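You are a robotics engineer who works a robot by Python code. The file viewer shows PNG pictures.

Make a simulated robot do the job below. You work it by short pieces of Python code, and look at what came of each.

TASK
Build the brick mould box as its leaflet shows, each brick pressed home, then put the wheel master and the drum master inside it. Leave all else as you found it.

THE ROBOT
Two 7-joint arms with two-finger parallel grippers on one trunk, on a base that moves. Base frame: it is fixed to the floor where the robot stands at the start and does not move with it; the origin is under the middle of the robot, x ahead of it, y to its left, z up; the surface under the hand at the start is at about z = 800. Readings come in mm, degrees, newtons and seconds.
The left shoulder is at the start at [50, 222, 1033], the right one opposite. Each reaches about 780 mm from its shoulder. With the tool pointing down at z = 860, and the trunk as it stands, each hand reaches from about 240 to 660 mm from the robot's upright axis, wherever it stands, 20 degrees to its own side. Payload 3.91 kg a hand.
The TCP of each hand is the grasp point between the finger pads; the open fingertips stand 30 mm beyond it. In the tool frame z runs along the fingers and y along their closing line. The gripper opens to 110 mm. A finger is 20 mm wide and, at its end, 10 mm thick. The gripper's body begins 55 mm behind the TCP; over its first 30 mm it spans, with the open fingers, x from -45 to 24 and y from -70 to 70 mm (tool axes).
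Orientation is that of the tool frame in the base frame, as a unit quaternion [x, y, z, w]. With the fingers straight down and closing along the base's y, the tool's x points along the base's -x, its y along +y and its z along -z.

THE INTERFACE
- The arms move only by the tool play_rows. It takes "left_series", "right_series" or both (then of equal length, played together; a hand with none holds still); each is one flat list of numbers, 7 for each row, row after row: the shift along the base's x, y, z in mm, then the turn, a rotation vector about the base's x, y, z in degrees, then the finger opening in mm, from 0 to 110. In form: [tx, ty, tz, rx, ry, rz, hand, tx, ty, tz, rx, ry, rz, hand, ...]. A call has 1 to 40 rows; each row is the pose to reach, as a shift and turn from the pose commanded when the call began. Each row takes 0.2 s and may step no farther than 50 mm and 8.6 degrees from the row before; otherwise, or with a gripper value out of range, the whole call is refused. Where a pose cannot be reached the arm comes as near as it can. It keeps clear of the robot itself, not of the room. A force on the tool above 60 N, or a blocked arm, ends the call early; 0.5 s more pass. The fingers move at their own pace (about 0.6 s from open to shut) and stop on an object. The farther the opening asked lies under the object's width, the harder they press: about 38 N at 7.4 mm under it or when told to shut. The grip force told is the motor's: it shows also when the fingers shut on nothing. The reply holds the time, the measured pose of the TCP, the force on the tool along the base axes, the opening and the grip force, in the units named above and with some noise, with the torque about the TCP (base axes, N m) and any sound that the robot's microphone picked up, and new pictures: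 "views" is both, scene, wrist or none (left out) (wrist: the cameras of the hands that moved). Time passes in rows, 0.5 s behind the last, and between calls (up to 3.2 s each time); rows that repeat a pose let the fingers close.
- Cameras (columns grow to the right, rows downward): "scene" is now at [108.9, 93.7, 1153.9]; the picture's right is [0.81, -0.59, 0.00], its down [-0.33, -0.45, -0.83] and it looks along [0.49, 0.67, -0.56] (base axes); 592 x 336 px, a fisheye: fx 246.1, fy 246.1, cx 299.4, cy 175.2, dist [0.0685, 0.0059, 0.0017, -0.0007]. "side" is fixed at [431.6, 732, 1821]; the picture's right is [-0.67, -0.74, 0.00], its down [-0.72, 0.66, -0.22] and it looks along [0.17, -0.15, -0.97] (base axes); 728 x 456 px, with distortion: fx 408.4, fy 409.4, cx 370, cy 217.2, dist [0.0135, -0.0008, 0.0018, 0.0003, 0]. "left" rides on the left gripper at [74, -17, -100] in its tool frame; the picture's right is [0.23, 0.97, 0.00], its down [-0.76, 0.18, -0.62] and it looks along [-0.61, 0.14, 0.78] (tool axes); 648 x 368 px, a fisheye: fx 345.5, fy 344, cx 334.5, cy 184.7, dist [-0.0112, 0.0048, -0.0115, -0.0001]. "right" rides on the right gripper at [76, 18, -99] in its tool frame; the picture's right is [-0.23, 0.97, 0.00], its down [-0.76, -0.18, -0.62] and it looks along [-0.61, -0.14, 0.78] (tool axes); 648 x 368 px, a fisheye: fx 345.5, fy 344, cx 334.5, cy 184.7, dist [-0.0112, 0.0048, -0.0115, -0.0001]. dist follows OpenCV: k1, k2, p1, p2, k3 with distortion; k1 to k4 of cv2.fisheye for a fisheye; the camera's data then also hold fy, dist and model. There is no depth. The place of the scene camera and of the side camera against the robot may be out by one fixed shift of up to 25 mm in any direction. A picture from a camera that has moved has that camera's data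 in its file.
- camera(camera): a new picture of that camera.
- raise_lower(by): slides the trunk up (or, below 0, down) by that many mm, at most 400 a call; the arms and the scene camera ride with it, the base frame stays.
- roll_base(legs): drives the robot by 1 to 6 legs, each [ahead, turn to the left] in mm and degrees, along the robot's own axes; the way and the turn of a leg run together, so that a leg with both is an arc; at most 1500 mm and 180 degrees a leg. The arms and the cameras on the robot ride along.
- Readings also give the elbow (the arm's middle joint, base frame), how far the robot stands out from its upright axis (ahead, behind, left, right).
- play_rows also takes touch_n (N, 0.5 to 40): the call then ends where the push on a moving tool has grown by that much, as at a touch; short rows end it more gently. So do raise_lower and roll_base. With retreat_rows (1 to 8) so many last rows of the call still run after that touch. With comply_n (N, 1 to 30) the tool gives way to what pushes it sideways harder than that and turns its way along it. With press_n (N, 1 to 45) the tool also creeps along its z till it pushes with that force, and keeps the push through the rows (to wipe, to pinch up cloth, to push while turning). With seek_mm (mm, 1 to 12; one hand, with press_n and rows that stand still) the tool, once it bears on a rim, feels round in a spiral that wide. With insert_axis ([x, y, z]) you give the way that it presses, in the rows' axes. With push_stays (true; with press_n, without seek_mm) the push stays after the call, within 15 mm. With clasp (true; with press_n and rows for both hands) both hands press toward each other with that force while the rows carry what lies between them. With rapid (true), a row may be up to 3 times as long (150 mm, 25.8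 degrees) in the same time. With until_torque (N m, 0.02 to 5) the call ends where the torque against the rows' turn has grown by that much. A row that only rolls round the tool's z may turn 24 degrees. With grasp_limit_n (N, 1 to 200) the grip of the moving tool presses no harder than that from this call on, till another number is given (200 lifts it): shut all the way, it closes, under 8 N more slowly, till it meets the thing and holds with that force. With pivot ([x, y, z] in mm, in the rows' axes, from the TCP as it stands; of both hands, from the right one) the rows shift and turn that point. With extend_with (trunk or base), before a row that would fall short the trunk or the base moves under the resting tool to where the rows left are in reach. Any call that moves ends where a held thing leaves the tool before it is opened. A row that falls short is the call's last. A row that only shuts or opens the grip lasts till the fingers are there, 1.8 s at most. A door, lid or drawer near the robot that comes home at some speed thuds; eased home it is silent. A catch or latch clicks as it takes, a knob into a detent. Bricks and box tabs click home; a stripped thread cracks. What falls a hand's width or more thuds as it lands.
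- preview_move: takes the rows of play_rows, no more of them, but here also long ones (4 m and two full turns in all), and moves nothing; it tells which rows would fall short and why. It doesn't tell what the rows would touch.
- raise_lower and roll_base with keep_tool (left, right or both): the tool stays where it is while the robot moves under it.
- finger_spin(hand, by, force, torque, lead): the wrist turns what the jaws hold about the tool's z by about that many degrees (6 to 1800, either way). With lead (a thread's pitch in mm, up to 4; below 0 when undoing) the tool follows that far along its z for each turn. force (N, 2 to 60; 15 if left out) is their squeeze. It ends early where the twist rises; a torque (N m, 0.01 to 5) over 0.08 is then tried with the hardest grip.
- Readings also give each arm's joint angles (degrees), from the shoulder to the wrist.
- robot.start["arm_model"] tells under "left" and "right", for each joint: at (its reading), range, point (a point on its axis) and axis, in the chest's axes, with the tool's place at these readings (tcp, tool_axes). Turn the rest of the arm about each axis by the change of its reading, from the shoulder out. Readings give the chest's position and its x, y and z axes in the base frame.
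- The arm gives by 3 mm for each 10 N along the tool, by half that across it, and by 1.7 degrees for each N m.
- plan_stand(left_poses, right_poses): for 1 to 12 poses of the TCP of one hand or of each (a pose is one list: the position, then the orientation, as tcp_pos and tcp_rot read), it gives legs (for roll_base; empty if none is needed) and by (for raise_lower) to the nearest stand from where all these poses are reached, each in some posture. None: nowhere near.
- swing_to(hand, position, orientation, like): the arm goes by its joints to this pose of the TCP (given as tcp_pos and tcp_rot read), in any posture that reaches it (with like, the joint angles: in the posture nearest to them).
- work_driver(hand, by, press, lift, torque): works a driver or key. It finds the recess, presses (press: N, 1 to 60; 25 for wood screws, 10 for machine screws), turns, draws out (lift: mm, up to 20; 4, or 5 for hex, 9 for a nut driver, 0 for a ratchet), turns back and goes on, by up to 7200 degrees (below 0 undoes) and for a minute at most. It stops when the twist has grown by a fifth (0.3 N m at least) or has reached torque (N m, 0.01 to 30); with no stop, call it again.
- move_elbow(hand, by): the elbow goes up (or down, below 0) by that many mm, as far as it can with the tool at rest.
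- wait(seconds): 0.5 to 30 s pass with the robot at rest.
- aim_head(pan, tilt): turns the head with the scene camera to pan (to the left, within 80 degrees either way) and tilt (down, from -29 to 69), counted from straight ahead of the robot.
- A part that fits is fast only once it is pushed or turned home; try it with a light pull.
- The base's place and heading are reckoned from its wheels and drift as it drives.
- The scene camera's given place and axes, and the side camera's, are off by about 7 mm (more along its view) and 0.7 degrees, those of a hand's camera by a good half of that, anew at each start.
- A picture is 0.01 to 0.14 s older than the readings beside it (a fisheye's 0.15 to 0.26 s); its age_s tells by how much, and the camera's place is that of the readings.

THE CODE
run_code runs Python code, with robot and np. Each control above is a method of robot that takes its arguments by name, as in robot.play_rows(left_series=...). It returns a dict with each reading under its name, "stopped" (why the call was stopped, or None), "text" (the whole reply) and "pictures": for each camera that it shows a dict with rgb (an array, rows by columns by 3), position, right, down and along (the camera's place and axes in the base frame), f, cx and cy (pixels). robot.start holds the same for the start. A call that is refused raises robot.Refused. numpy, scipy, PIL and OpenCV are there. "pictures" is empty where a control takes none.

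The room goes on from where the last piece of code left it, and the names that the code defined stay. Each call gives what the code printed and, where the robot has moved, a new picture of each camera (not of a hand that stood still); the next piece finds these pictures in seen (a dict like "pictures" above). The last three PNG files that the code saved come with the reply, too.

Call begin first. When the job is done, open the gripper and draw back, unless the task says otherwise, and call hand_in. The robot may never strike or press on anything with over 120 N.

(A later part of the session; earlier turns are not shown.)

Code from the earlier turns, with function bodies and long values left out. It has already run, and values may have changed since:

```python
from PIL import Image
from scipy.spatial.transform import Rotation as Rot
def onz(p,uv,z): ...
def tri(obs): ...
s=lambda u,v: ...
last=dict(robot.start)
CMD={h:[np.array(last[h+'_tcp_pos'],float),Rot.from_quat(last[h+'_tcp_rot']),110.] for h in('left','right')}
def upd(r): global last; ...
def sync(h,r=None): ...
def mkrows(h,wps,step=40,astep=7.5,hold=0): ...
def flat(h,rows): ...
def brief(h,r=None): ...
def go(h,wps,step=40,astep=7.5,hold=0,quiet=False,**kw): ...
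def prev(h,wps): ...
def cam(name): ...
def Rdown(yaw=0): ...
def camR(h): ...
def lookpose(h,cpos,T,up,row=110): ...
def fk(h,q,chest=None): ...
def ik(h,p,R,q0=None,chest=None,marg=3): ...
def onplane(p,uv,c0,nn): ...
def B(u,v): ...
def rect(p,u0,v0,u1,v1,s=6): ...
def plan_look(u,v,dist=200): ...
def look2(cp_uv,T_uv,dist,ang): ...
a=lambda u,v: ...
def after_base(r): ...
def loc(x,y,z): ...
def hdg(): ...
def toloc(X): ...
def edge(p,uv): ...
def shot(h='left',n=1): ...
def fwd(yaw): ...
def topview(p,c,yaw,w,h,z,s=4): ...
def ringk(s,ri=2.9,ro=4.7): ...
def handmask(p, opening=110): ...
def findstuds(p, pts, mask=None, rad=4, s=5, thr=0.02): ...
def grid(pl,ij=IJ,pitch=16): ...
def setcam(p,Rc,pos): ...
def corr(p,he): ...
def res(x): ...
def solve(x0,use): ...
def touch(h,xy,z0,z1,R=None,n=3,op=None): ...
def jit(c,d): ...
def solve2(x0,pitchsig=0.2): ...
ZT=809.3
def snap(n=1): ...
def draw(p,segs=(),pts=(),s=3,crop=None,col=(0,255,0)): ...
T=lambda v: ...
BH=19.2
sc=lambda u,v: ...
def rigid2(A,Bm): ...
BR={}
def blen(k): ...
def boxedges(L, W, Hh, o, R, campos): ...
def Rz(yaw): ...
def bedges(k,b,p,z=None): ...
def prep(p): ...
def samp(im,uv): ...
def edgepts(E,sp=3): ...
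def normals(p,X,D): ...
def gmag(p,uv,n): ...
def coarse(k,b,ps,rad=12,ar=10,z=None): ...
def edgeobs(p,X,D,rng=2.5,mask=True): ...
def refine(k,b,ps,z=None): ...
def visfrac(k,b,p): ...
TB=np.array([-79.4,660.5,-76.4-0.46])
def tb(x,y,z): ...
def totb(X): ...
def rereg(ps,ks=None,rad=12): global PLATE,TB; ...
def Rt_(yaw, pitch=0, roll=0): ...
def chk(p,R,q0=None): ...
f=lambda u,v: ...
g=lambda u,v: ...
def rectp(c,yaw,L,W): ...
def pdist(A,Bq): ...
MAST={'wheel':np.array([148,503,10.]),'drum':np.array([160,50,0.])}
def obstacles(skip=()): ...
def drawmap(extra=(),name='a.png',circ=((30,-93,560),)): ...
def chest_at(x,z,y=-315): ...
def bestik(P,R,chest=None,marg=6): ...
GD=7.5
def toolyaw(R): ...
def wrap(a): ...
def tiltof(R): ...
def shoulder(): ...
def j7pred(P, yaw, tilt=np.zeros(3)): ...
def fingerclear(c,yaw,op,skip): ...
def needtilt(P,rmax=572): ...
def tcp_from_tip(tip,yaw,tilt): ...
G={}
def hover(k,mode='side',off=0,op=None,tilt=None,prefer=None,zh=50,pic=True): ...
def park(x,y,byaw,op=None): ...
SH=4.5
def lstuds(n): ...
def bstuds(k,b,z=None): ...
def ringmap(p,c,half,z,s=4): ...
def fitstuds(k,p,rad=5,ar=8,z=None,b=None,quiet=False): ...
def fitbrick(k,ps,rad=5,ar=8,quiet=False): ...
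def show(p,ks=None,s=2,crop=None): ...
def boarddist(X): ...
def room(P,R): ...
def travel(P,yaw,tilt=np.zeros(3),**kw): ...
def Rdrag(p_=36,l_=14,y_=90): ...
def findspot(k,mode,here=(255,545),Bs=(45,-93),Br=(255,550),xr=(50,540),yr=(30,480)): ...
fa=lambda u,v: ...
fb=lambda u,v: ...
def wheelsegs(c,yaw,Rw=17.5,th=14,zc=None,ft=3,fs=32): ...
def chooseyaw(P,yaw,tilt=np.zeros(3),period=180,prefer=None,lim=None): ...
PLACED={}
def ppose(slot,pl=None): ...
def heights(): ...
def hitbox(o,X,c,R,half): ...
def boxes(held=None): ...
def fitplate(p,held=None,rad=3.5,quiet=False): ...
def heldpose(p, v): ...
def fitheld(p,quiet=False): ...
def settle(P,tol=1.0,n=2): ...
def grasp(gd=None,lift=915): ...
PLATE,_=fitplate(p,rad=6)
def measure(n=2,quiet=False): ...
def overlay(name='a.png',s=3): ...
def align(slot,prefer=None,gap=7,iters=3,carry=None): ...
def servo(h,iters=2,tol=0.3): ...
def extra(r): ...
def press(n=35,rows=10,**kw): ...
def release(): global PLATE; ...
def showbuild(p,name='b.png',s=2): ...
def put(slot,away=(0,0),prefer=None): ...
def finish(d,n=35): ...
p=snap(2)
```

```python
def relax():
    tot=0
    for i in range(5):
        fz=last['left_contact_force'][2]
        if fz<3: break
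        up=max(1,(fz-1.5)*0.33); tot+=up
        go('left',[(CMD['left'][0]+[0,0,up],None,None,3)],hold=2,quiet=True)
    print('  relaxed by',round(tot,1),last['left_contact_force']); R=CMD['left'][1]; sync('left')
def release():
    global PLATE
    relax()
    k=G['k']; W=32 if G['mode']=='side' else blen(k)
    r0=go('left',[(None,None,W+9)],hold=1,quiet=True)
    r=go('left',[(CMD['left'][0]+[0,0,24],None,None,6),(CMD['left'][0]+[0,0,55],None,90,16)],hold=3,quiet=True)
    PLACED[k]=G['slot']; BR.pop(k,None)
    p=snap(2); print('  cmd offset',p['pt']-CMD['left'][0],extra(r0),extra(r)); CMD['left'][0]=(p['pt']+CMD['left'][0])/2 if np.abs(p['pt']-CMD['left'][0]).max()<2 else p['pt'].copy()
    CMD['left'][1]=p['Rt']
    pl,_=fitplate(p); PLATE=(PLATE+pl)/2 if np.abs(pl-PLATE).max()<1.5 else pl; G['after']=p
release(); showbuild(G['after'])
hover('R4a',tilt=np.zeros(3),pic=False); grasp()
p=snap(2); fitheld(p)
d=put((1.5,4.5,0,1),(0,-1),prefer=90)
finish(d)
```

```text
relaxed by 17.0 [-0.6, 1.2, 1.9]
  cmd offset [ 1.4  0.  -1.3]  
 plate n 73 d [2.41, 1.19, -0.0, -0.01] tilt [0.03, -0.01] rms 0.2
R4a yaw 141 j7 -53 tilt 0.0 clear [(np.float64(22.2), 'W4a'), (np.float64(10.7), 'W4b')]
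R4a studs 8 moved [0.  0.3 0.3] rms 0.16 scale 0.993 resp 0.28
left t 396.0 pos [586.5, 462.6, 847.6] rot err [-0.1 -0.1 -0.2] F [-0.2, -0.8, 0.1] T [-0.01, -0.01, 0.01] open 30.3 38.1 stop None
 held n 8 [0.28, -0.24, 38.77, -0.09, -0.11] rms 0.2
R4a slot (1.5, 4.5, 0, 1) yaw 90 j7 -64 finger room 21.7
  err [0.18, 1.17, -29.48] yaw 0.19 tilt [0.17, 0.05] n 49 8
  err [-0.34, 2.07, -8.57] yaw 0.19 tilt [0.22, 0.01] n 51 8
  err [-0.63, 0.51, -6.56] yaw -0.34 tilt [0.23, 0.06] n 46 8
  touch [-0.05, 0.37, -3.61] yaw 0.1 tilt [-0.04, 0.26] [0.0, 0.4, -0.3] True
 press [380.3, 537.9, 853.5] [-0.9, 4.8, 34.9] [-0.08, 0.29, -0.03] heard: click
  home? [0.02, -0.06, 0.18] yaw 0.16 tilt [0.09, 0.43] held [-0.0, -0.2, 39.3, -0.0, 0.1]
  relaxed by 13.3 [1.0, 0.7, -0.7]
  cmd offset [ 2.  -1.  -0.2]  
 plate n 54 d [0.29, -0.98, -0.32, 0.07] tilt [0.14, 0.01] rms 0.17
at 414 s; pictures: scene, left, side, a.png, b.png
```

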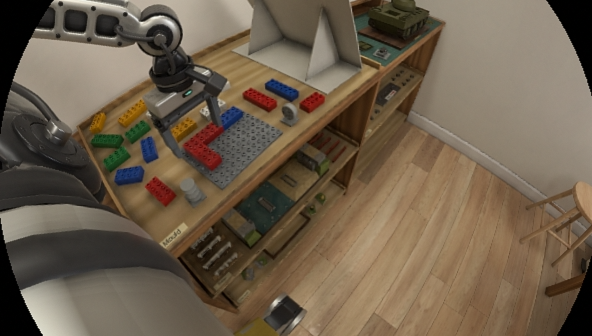

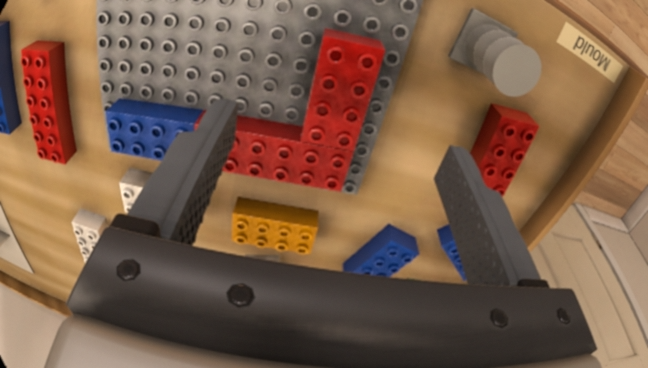

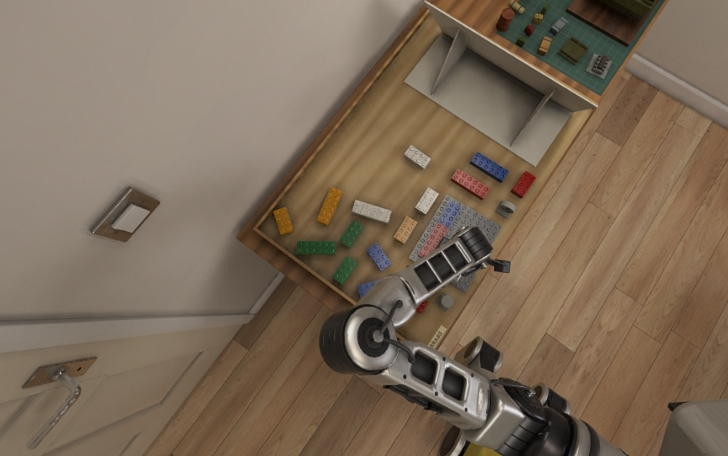

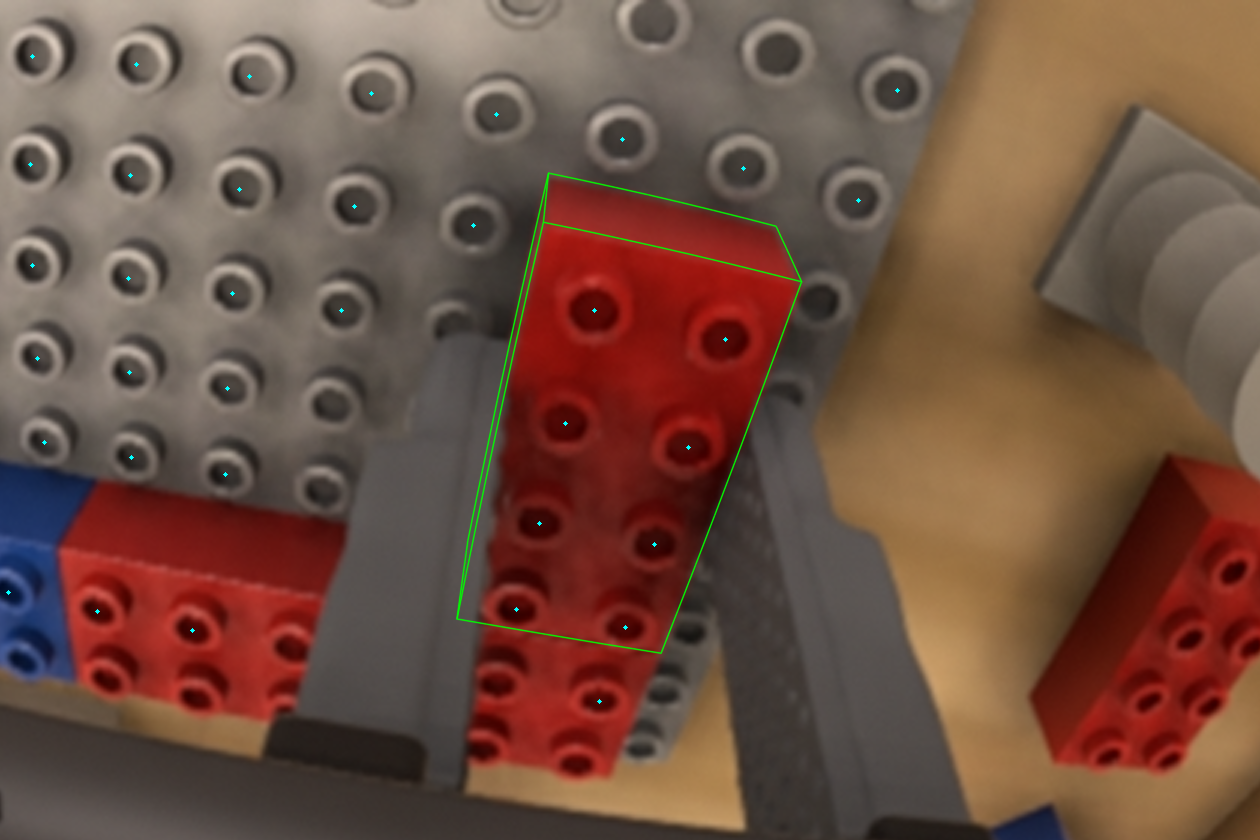

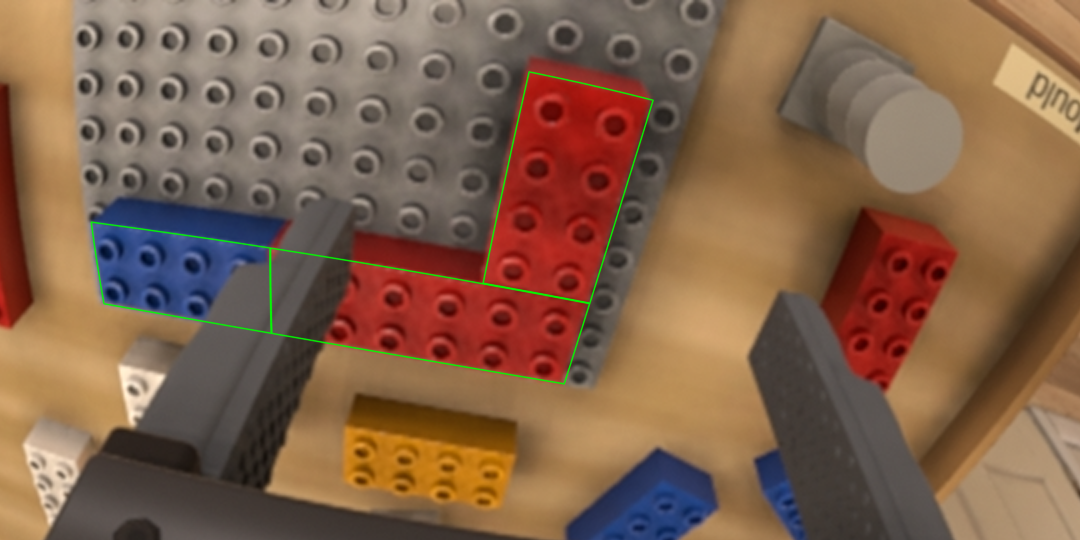

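```python
hover('R4b',mode='end',tilt=np.zeros(3),pic=False,op=76,prefer=TB[2]+90); grasp()
p=snap(2); fitheld(p)
d=put((2.5,1.5,0,0),(0,-1),prefer=90)
finish(d)
```

```text
R4b yaw 90 j7 -76 tilt 0.0 clear [(np.float64(39.2), 'B6'), (np.float64(14.0), 'wheel')]
R4b studs 8 moved [-2.2  0.9 -0.3] rms 0.18 scale 0.992 resp 0.26
left t 421.9 pos [398.6, 242.4, 847.3] rot err [-0.1  0.1  0.4] F [-0.1, -0.1, -0.2] T [0.04, 0.0, 0.01] open 62.7 37.8 stop None
 held n 8 [-0.08, -0.34, 39.07, -0.29, -0.17] rms 0.26
R4b slot (2.5, 1.5, 0, 0) yaw 90 j7 -51 finger room 6.1
  err [-0.29, 2.65, -29.75] yaw 0.22 tilt [0.33, -0.02] n 43 8
  err [-0.03, 1.98, -7.7] yaw 0.24 tilt [-0.06, 0.22] n 41 8
  err [0.12, 0.35, -6.83] yaw 0.22 tilt [-0.02, 0.22] n 42 8
  touch [-0.12, 0.3, -3.94] yaw 0.12 tilt [0.04, -0.45] [0.2, 0.2, 0.7] True
 press [340.2, 507.5, 853.2] [0.1, 6.3, 34.8] [-0.06, 0.14, 0.0] heard: click
  home? [-0.12, 0.18, -0.23] yaw 0.08 tilt [0.28, 0.08] held [-0.0, -0.3, 39.1, -0.2, -0.1]
  relaxed by 13.9 [0.0, -0.2, 0.1]
  cmd offset [ 1.   0.2 -2.4]  
 plate n 68 d [0.7, -0.48, -0.22, 0.58] tilt [0.11, 0.01] rms 0.19
at 440 s; pictures: scene, left, side, a.png, b.png
```

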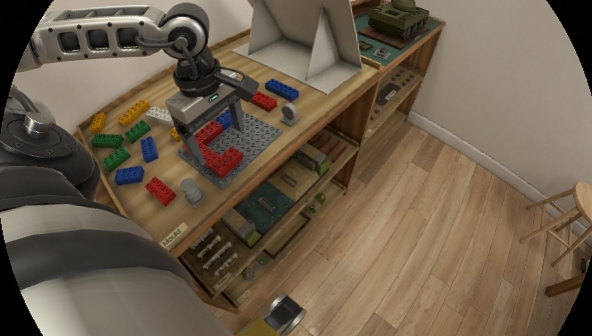

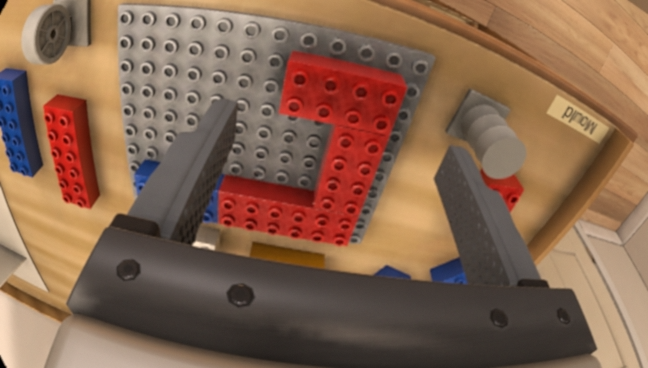

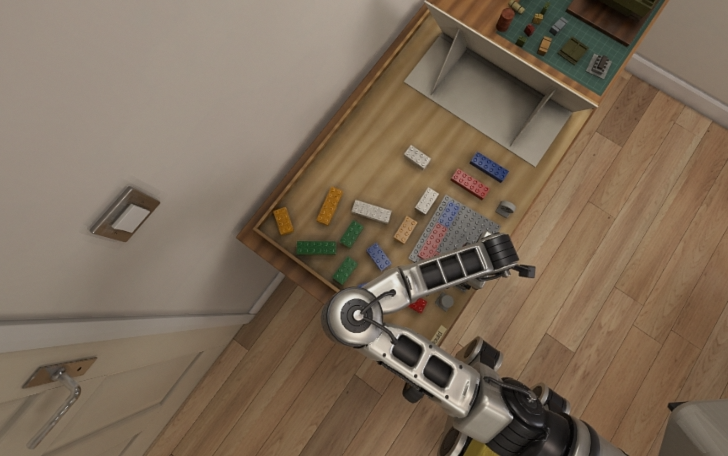

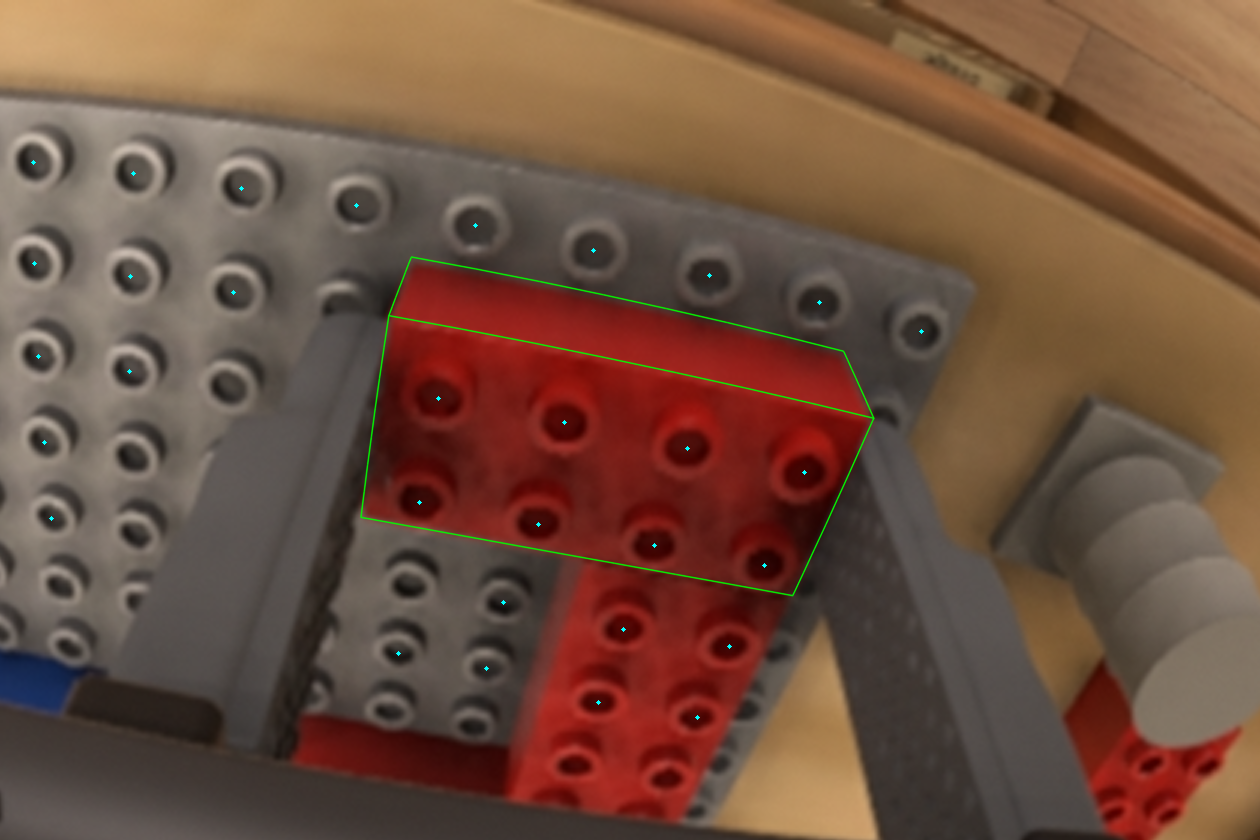

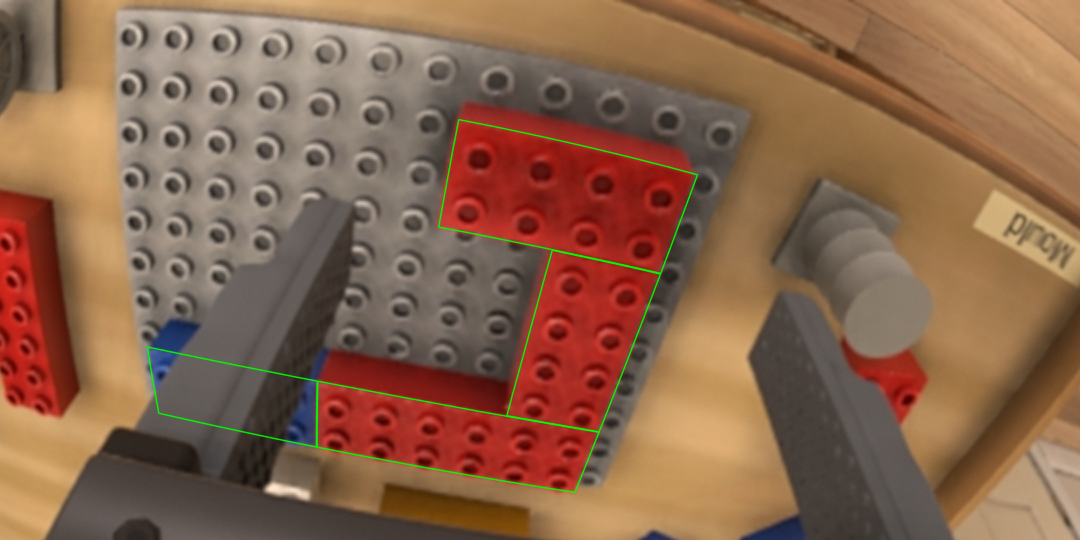

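```python
def do(k,slot,away,prefer,mode='side',off=0,pp=None,op=None):
    hover(k,mode=mode,tilt=np.zeros(3),pic=False,off=off,prefer=None if pp is None else TB[2]+pp,op=op); grasp()
    p=snap(2); fitheld(p)
    d=put(slot,away,prefer=prefer)
    return finish(d)
if do('B4b',(9.5,4.5,0,1),(0,-1),90):
    do('B6',(7.5,1.5,0,0),(1,-1),180,pp=92)
```

```text
B4b yaw 73 j7 -122 tilt 0.0 clear [(np.float64(24.1), 'Y4a'), (np.float64(16.4), 'G4a')]
B4b studs 8 moved [-1.5 -0.1 -0.8] rms 0.16 scale 0.992 resp 0.29
left t 447.4 pos [495.1, 646.6, 847.6] rot err [0.2 0.1 0. ] F [0.9, -0.6, 0.1] T [-0.01, 0.0, 0.01] open 30.4 37.9 stop None
 held n 8 [-0.58, -0.3, 38.79, 0.02, -0.08] rms 0.18
B4b slot (9.5, 4.5, 0, 1) yaw 90 j7 -64 finger room 22.6
  err [2.03, 3.23, -31.46] yaw 0.67 tilt [-0.2, 0.06] n 47 8
  err [-0.91, 1.85, -8.36] yaw 0.06 tilt [-0.33, -0.1] n 38 8
  err [-0.31, 0.93, -6.24] yaw 0.09 tilt [-0.31, -0.07] n 37 8
  touch [-0.46, -0.09, -4.19] yaw -0.08 tilt [0.1, 0.02] [-0.3, -0.3, -1.1] True
 press [425.6, 418.0, 856.0] [-1.3, -0.6, 7.1] [0.11, -0.02, 0.06] the left tool went since the first touch: [3.3, 1.1, -0.6]
Traceback (most recent call last):
  File "code72", line 50, in finish
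    d,dy,t3=measure(quiet=True); overlay()
            ~~~~~~~^^^^^^^^^^^^
  File "code69", line 4, in measure
    pl,tl2=fitplate(p,(G['k'],o,R),quiet=quiet)
           ~~~~~~~~^^^^^^^^^^^^^^^^^^^^^^^^^^^^
  File "code68", line 40, in fitplate
    s_=least_squares(f,np.r_[pl,0,0],loss='soft_l1',f_scale=0.4); pl=s_.x[:4]
  File "code68", line 37, in f
    X=grid(v[:4],IJ[idx]); X[:,2]+=Hm.ravel()[idx]*BH
                 ~~^^^^^
IndexError: arrays used as indices must be of integer (or boolean) type
at 475 s; pictures: scene, left, side
```

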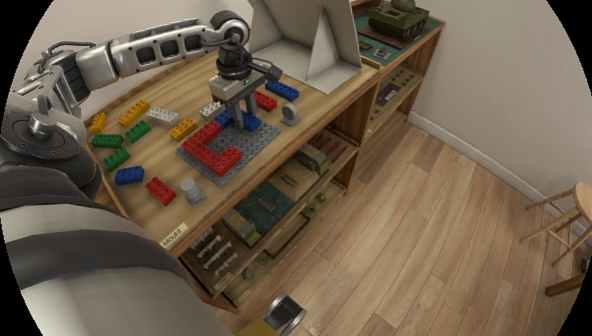

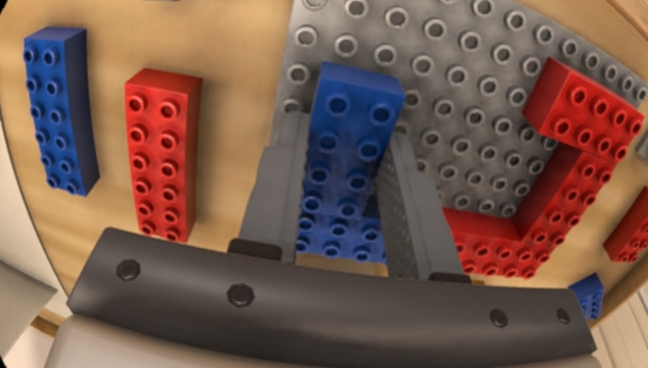

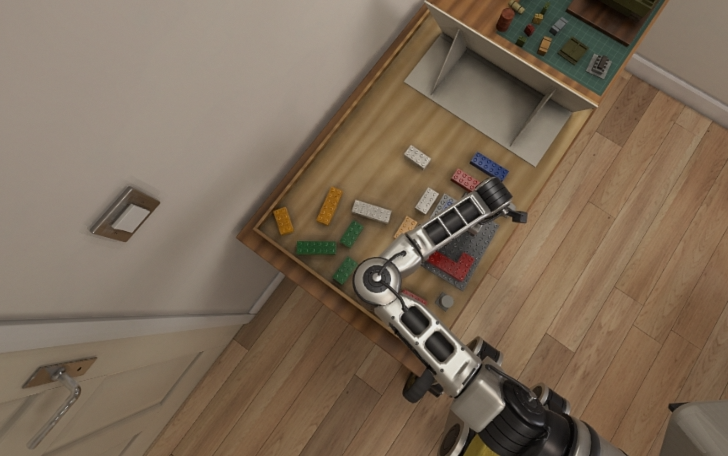

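```python
p=snap(2); v=fitheld(p); o,R=heldpose(p,v); old=PLATE.copy()
PLATE,_=fitplate(p,(G['k'],o,R),rad=7); PLATE,_=fitplate(p,(G['k'],o,R)); print(PLATE-old)
d,dy,t3=measure(); overlay(); showbuild(p)
```

```text
held n 8 [-0.59, -0.26, 38.79, -0.0, -0.02] rms 0.13
 plate n 31 d [3.87, 1.42, 0.48, 0.12] tilt [-0.08, -0.06] rms 0.13
 plate n 35 d [-0.01, -0.01, 0.01, 0.02] tilt [-0.08, -0.05] rms 0.13
[3.9 1.4 0.5 0.1]
 held n 8 [-0.58, -0.26, 38.78, -0.0, -0.02] rms 0.13
 plate n 35 d [0.0, -0.0, 0.0, -0.0] tilt [-0.08, -0.05] rms 0.13
 to go (plate axes) [0.0, 0.26, -2.83] yaw 0.19 tilt [0.56, 0.13]
at 475 s; pictures: a.png, b.png
```

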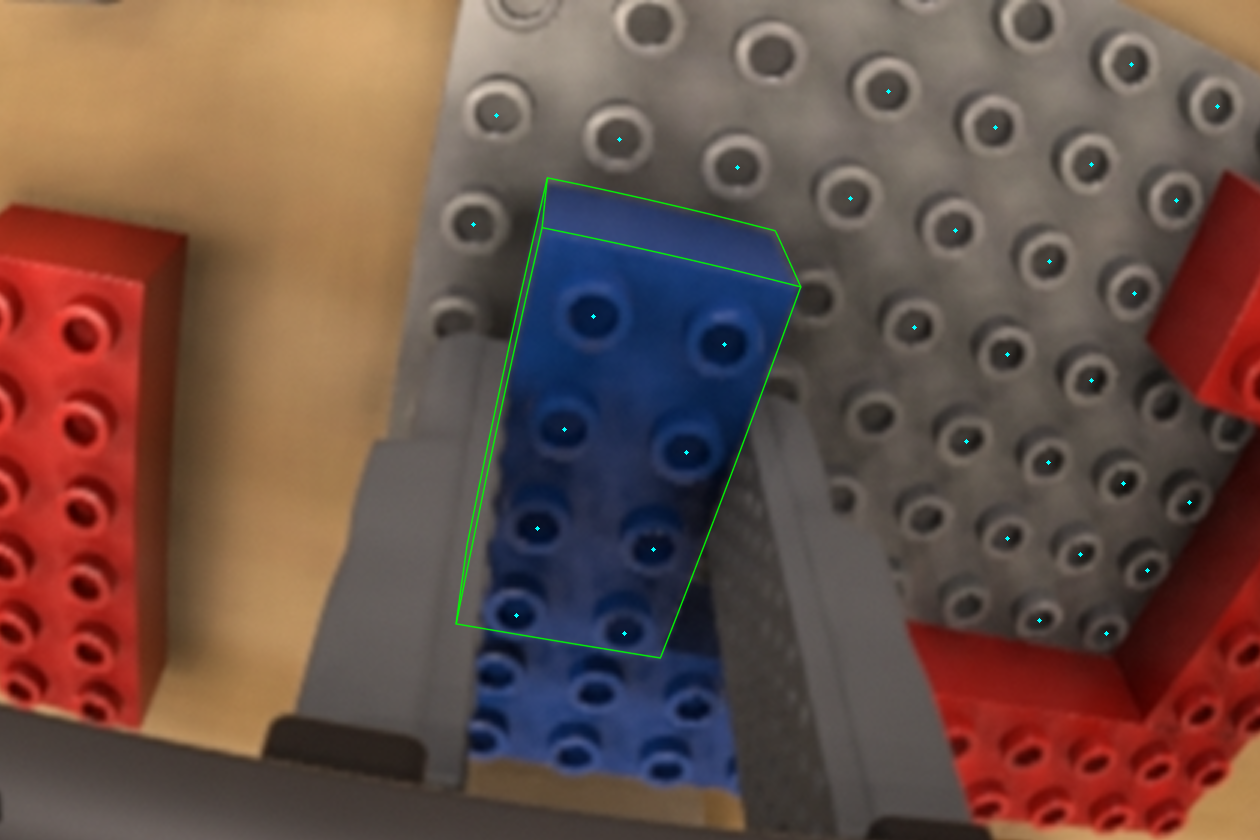

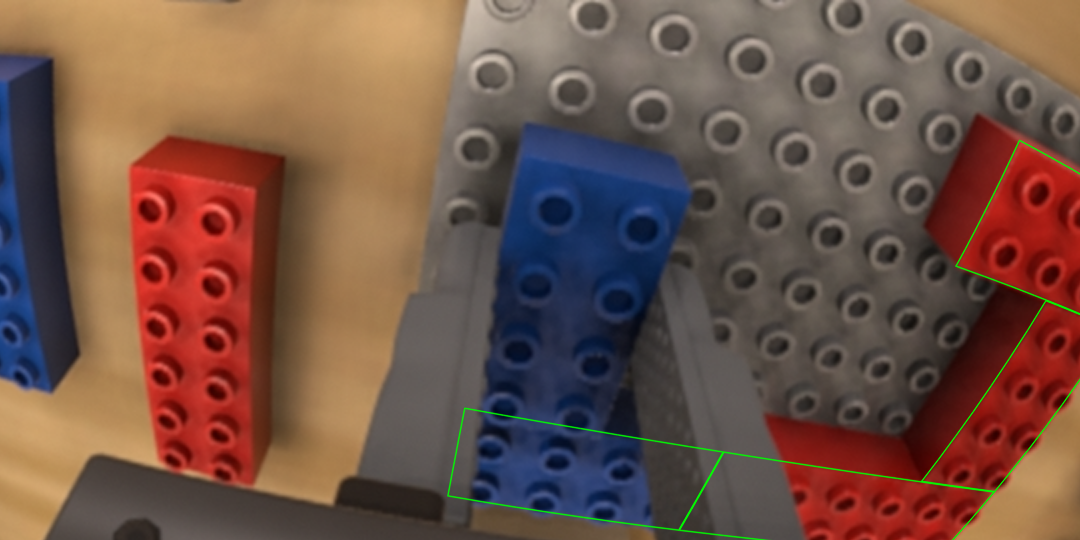

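```python
def finish(d,n=35):
    for t in range(3):
        if np.hypot(*d[:2])<0.8 and d[2]>-4.9: break
        P=CMD['left'][0]+[d[0],d[1],0]
        go('left',[(CMD['left'][0]+[0,0,3],None,None),(P+[0,0,3],None,None)],quiet=True)
        r=go('left',[(P+[0,0,-5],None,None,0.7)],touch_n=6,quiet=True)
        d,dy,t3=measure(quiet=True); print('  retouch',np.round(d@Rz(PLATE[3]),2).tolist())
    else:
        overlay(); print('NOT ALIGNED'); return False
    r=press(n,12)
    d,dy,t3=measure(quiet=True); overlay()
    print('  home?',np.round(d@Rz(PLATE[3]),2).tolist(),'yaw',round(dy,2),'tilt',t3[:2].round(2).tolist(),'held',G['hv'].round(1).tolist())
    ok='click' in r['text'] and abs(d[2])<0.9 and np.hypot(*d[:2])<0.8
    if ok: release(); showbuild(G['after'])
    else: print('NOT CONFIRMED')
    return ok
if finish(d):
    do('B6',(7.5,1.5,0,0),(1,-1),180,pp=92)
```

```text
press [425.7, 417.9, 853.2] [-2.8, 4.5, 34.3] [0.37, 0.22, -0.22] heard: click
  home? [-0.18, 0.08, -0.12] yaw -0.02 tilt [0.59, 0.3] held [-0.7, -0.3, 38.8, -0.1, -0.0]
  relaxed by 17.4 [-0.1, -0.3, 1.3]
  cmd offset [ 1.4  0.9 -1.6]  
 plate n 68 d [0.85, 0.79, -0.69, 0.28] tilt [0.07, -0.1] rms 0.16
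B6 yaw 92 j7 -89 tilt 0.0 clear [(np.float64(73.7), 'R6a'), (np.float64(16.7), 'R6a')]
B6 studs 12 moved [-0.9 -0.1 -0.1] rms 0.11 scale 0.997 resp 0.3
left t 490.8 pos [489.1, 279.8, 846.4] rot err [-0.3  0.2  0.1] F [-0.1, 0.3, 0.3] T [0.01, 0.0, 0.0] open 30.2 38.1 stop None
 held n 12 [-0.14, -0.33, 38.86, -0.0, -0.12] rms 0.2
B6 slot (7.5, 1.5, 0, 0) yaw -180 j7 37 finger room 5.9
  err [-1.87, 3.53, -27.9] yaw 0.14 tilt [-0.21, 0.5] n 35 12
  err [-2.55, 2.58, -8.99] yaw 0.14 tilt [0.14, 0.16] n 30 12
  err [-0.12, 0.61, -7.46] yaw -0.42 tilt [-0.09, -0.23] n 29 12
  touch [-0.36, -0.15, -3.16] yaw -0.07 tilt [-0.07, 0.02] [-0.2, 0.6, -0.2] True
 press [372.2, 431.2, 853.3] [1.5, 5.1, 36.3] [0.27, 0.08, -0.03] heard: click
  home? [-0.31, -0.16, 0.25] yaw -0.05 tilt [-0.06, 0.26] held [-0.3, -0.1, 39.1, 0.0, -0.2]
  relaxed by 15.8 [0.9, -1.2, 1.7]
  cmd offset [ 0.7 -0.1 -0.8]  
 plate n 47 d [0.01, -0.38, -0.65, -0.09] tilt [0.06, -0.05] rms 0.19
at 511 s; pictures: scene, left, side, a.png, b.png
```

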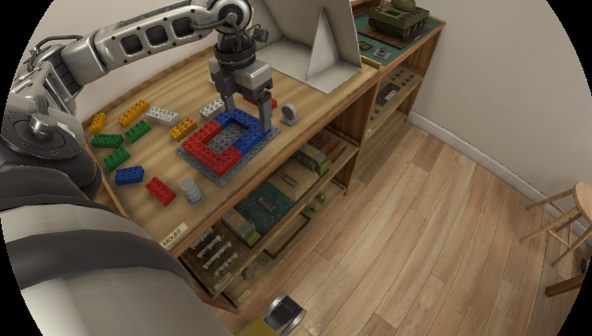

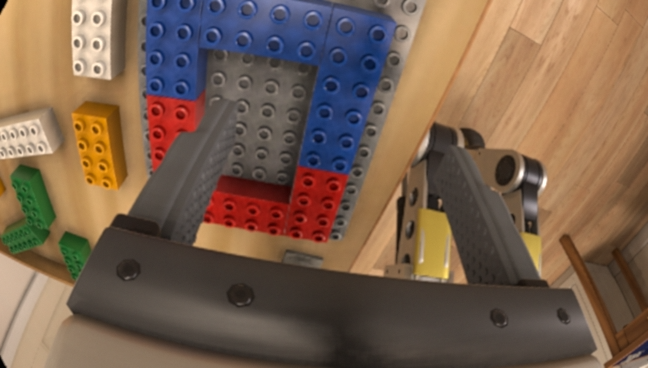

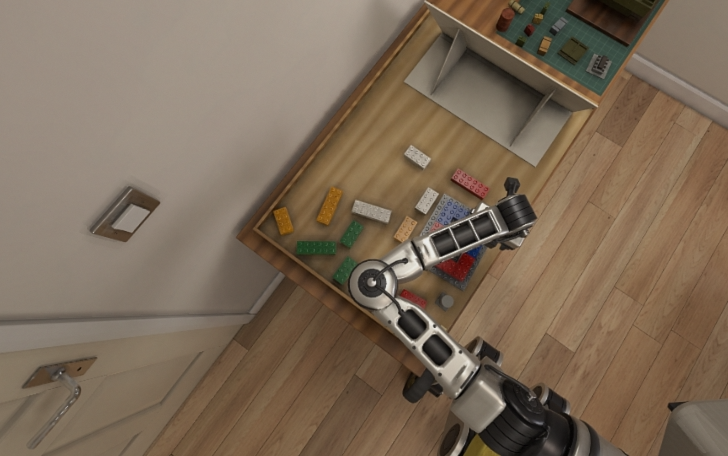

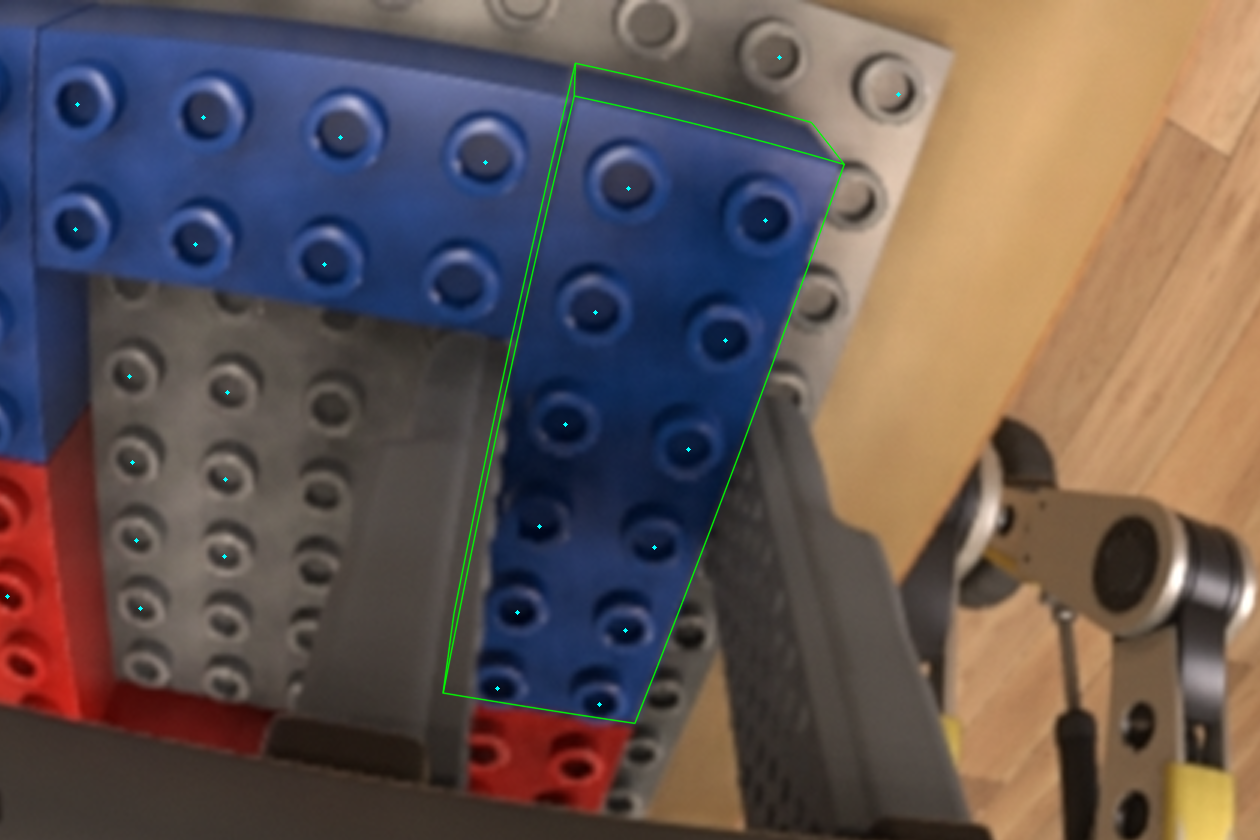

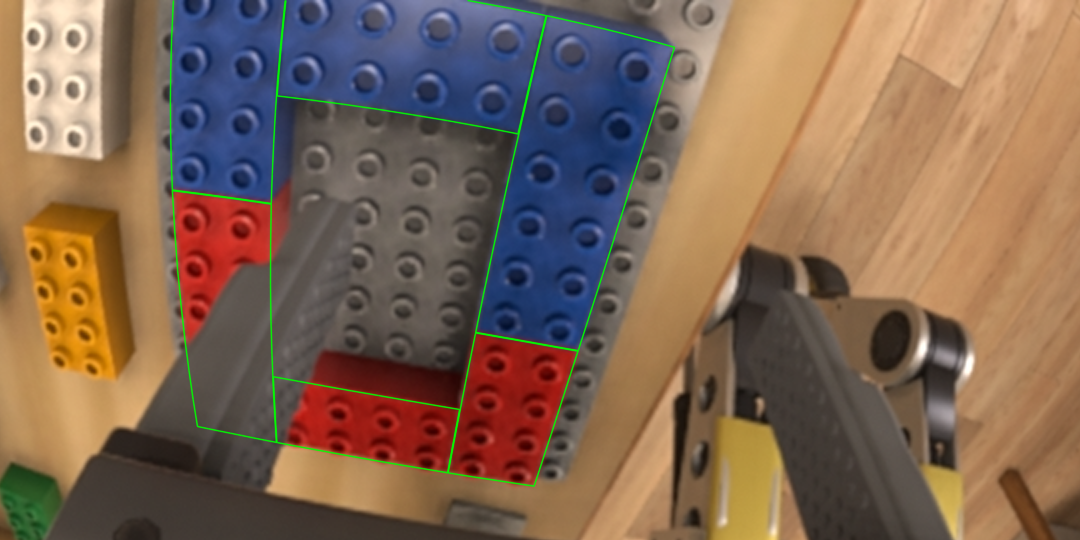

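```python
go('left',[([*CMD['left'][0][:2],935],None,None)],quiet=True)
y0=toolyaw(CMD['left'][1])
travel(tb(220,300,935),y0+90)
b=BR['Y4b']; ax=fwd(b[2]); ax*=np.sign(ax@fwd(TB[2]+90)); tl_=np.cross(ax,[0,0,1])*np.radians(9)
yy=np.degrees(np.arctan2(ax[1],ax[0]))
P=tcp_from_tip(np.array([b[0],b[1],ZT+GD+50]),yy,tl_)
yaw,j7,e=chooseyaw(P,yy,tl_,period=360,lim=170); print(yaw-TB[2],j7,e,room(P,Rot.from_rotvec(tl_)*Rdown(yy)))
travel(tb(150,330,935),yaw); print(last['left_joint angles'])
hover('Y4b',tilt=tl_,prefer=yy,op=44); print(last['left_joint angles'])
```

```text
57.025310952417826 167.9688923066887 0.0026354991743914296 (13, 458)
[-5.8, 134.3, -66.9, 89.7, -14.8, 46.3, 173.1]
Y4b yaw 57 j7 154 tilt 9.0 clear [(np.float64(45.0), 'Y6'), (np.float64(19.1), 'rimL')]
Y4b studs 8 moved [-1.6 -0.7 -0.2] rms 0.26 scale 0.987 resp 0.3
[-3.2, 110.4, -81.1, 48.5, -0.5, 54.3, 149.3]
at 522 s; pictures: scene, left, side, a.png
```

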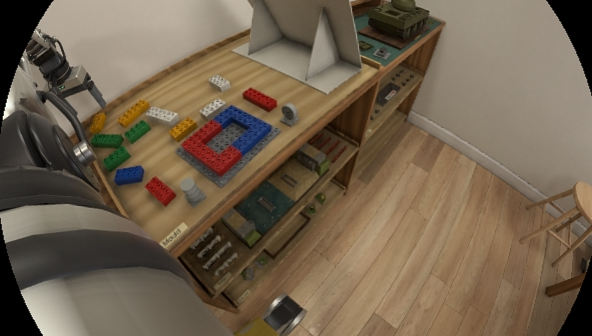

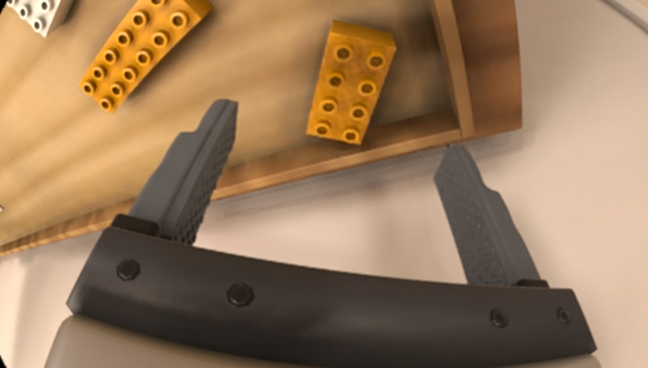

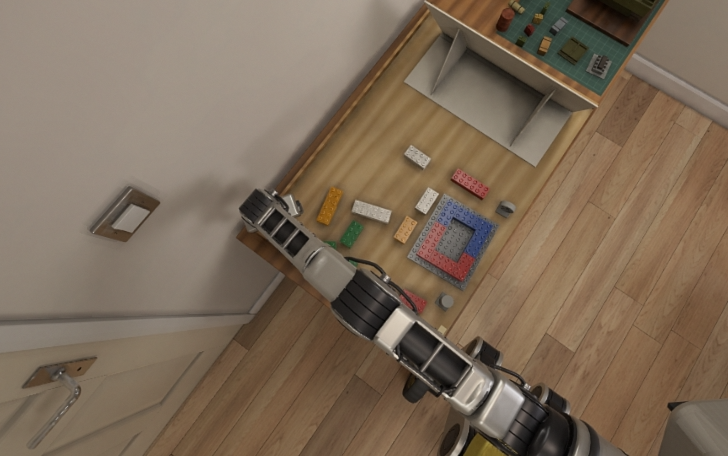

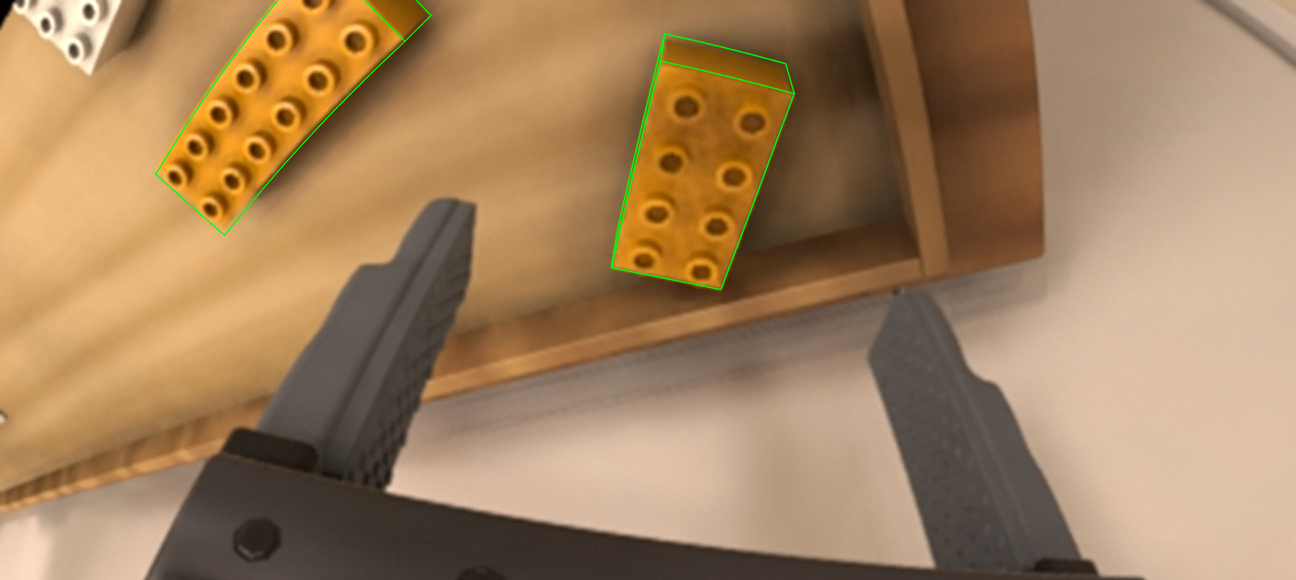

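```python
grasp()
y0=toolyaw(CMD['left'][1])
travel(tb(150,370,920),y0-35,tilt=Rz(-35)@G['tilt'])
park(325,340,150)
```

```text
left t 525.5 pos [714.3, 773.6, 846.7] rot err [-0.3 -0.1  0.3] F [-0.5, 0.7, -1.3] T [0.02, 0.04, 0.0] open 30.2 37.7 stop None
park Y4b yaw -30 j7 97 body (np.float64(40.4), 'W4a') fingers [(np.float64(49.9), 'W6'), (np.float64(54.1), 'W4a')]
left t 534.4 pos [639.3, 502.3, 846.9] rot err [0. 0. 0.] F [0.2, -0.6, 0.1] T [0.01, 0.02, -0.01] open 30.2 38.1 stop stopped in row 10 (left hand): the force on the tool changed by as much as was asked; the commanded pose now lies on the row's line, as far along as the tool got
Y4b studs 8 moved [-0.6 -2.3  0.1] rms 0.32 scale 0.986 resp 0.28
[-29.7, 115.8, -21.1, 61.2, -29.0, 59.4, 104.5] [[ 105.3  173.  1212.9]]
at 537 s; pictures: scene, left, side, b.png
```

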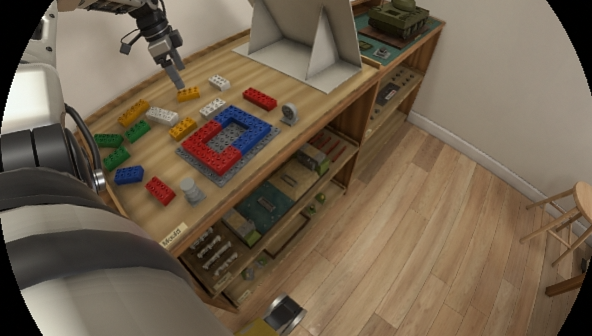

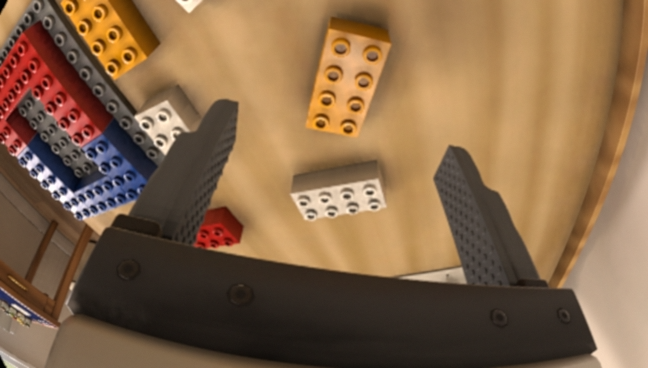

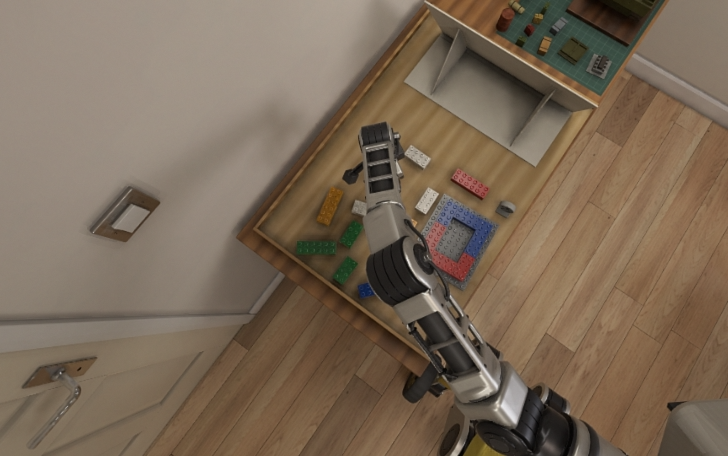

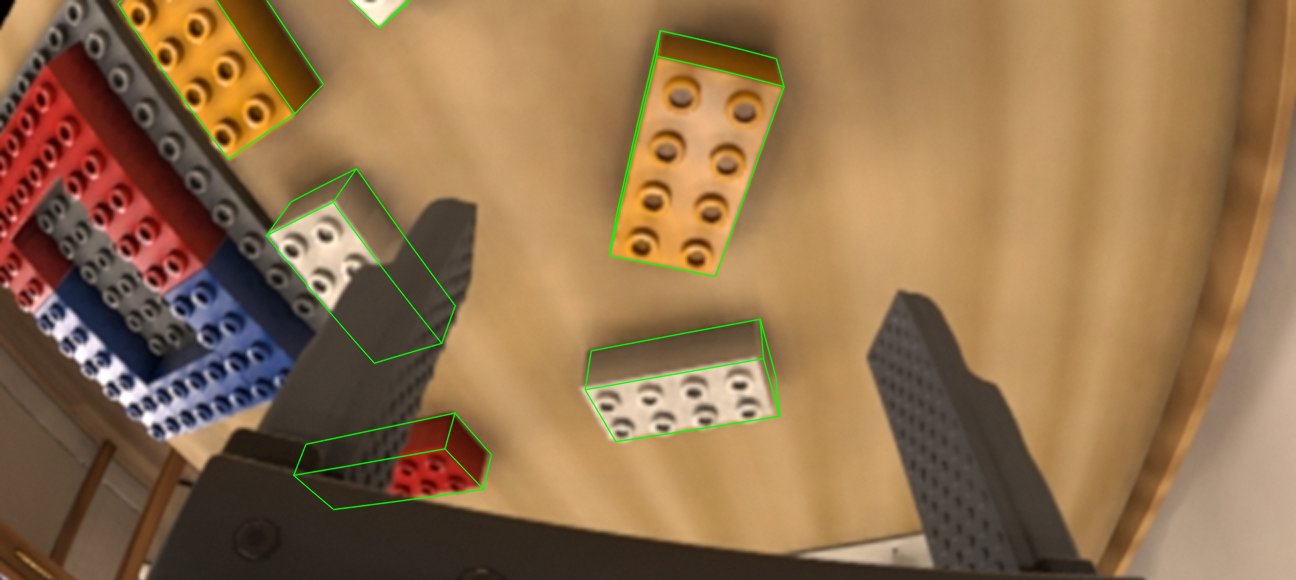

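```python
_obs=obstacles
def obstacles(skip=()):
    O=_obs(skip)
    for k,s_ in PLACED.items(): O['p'+k]=rectp(*ppose(s_),blen(k),32)
    return O
def ztravel(): return max(915,PLATE[2]+heights().max()*BH+55)
def hover(k,mode='side',off=0,op=None,tilt=None,prefer=None,zh=50,pic=True):
    b=BR[k]; W=32 if mode=='side' else blen(k); op=op or W+14
    tip=np.array([b[0],b[1],ZT+GD])+fwd(b[2])*off
    if tilt is None: tilt=needtilt(tip+[0,0,30+zh])
    yaw,j7,e=chooseyaw(tip+[0,0,30+zh],b[2]+(0 if mode=='side' else 90),tilt,prefer=prefer)
    fc=fingerclear(tip,yaw,op,[k]); fc90=min(pdist(rectp(tip,yaw,24,130),Q) for n,Q in obstacles().items() if n[0]=='p' or n in MAST)
    print(k,'yaw',round(wrap(yaw-TB[2])),'j7',round(j7),'clear',[(float(a),n) for a,n in fc],round(fc90)); assert min(fc)[0]>4
    if fc90<5: zh=max(zh,ztravel()-ZT-GD-30-10)
    P=tcp_from_tip(tip+[0,0,zh],yaw,tilt); zc=max(ztravel(),P[2])
    if CMD['left'][0][2]<zc-1: go('left',[([*CMD['left'][0][:2],zc],None,None)],quiet=True)
    travel(np.array([P[0],P[1],zc]),yaw,tilt,op=max(op,90))
    go('left',[(P,None,None)],hold=3,quiet=True)
    p=snap(); fitbrick(k,[p],rad=4,ar=4)
    G.update(k=k,mode=mode,off=off,op=op,tilt=tilt,yaw=toolyaw(CMD['left'][1]),pic=p)
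    if zh>50: go('left',[(None,None,op)],hold=2,quiet=True)
    if pic: Image.fromarray(show(p,None,2,(0,0,648,290))).save('a.png')
if do('Y4a',(1.5,6.5,1,1),(0,0),90,pp=185):
    do('W6',(5.5,7.5,1,0),(1,0),180,pp=110)
print(last['left_joint angles'])
```

```text
Y4a yaw -175 j7 -28 clear [(11.4, 'W6'), (20.2, 'pR6b')] -11
Y4a studs 8 moved [-1.1 -0.9 -0.4] rms 0.06 scale 0.998 resp 0.28
left t 547.4 pos [504.7, 552.0, 846.1] rot err [-0.  -0.3 -0.5] F [0.6, 0.4, 1.1] T [-0.04, 0.0, -0.01] open 30.5 38.4 stop None
 held n 8 [-0.72, -0.21, 38.05, 0.42, -0.03] rms 0.18
Y4a slot (1.5, 6.5, 1, 1) yaw 90 j7 -78 finger room 99
  err [0.49, -2.25, -9.14] yaw -0.17 tilt [0.23, -0.15] n 31 8
  err [-0.62, 1.12, -8.1] yaw -0.06 tilt [0.32, -0.19] n 36 8
  err [0.01, -0.06, -8.47] yaw -0.16 tilt [-0.09, 0.11] n 33 8
  touch [-0.16, 0.25, -5.85] yaw 0.41 tilt [-0.08, -0.05] [0.0, 0.7, 0.4] True
  retouch [-0.08, 0.89, -4.54]
  retouch [-0.06, 0.87, -4.47]
  retouch [-0.11, 0.78, -4.28]
NOT ALIGNED
[21.5, 117.8, -52.7, 124.9, -82.2, 52.9, -71.4]
at 566 s; pictures: scene, left, side, a.png
```

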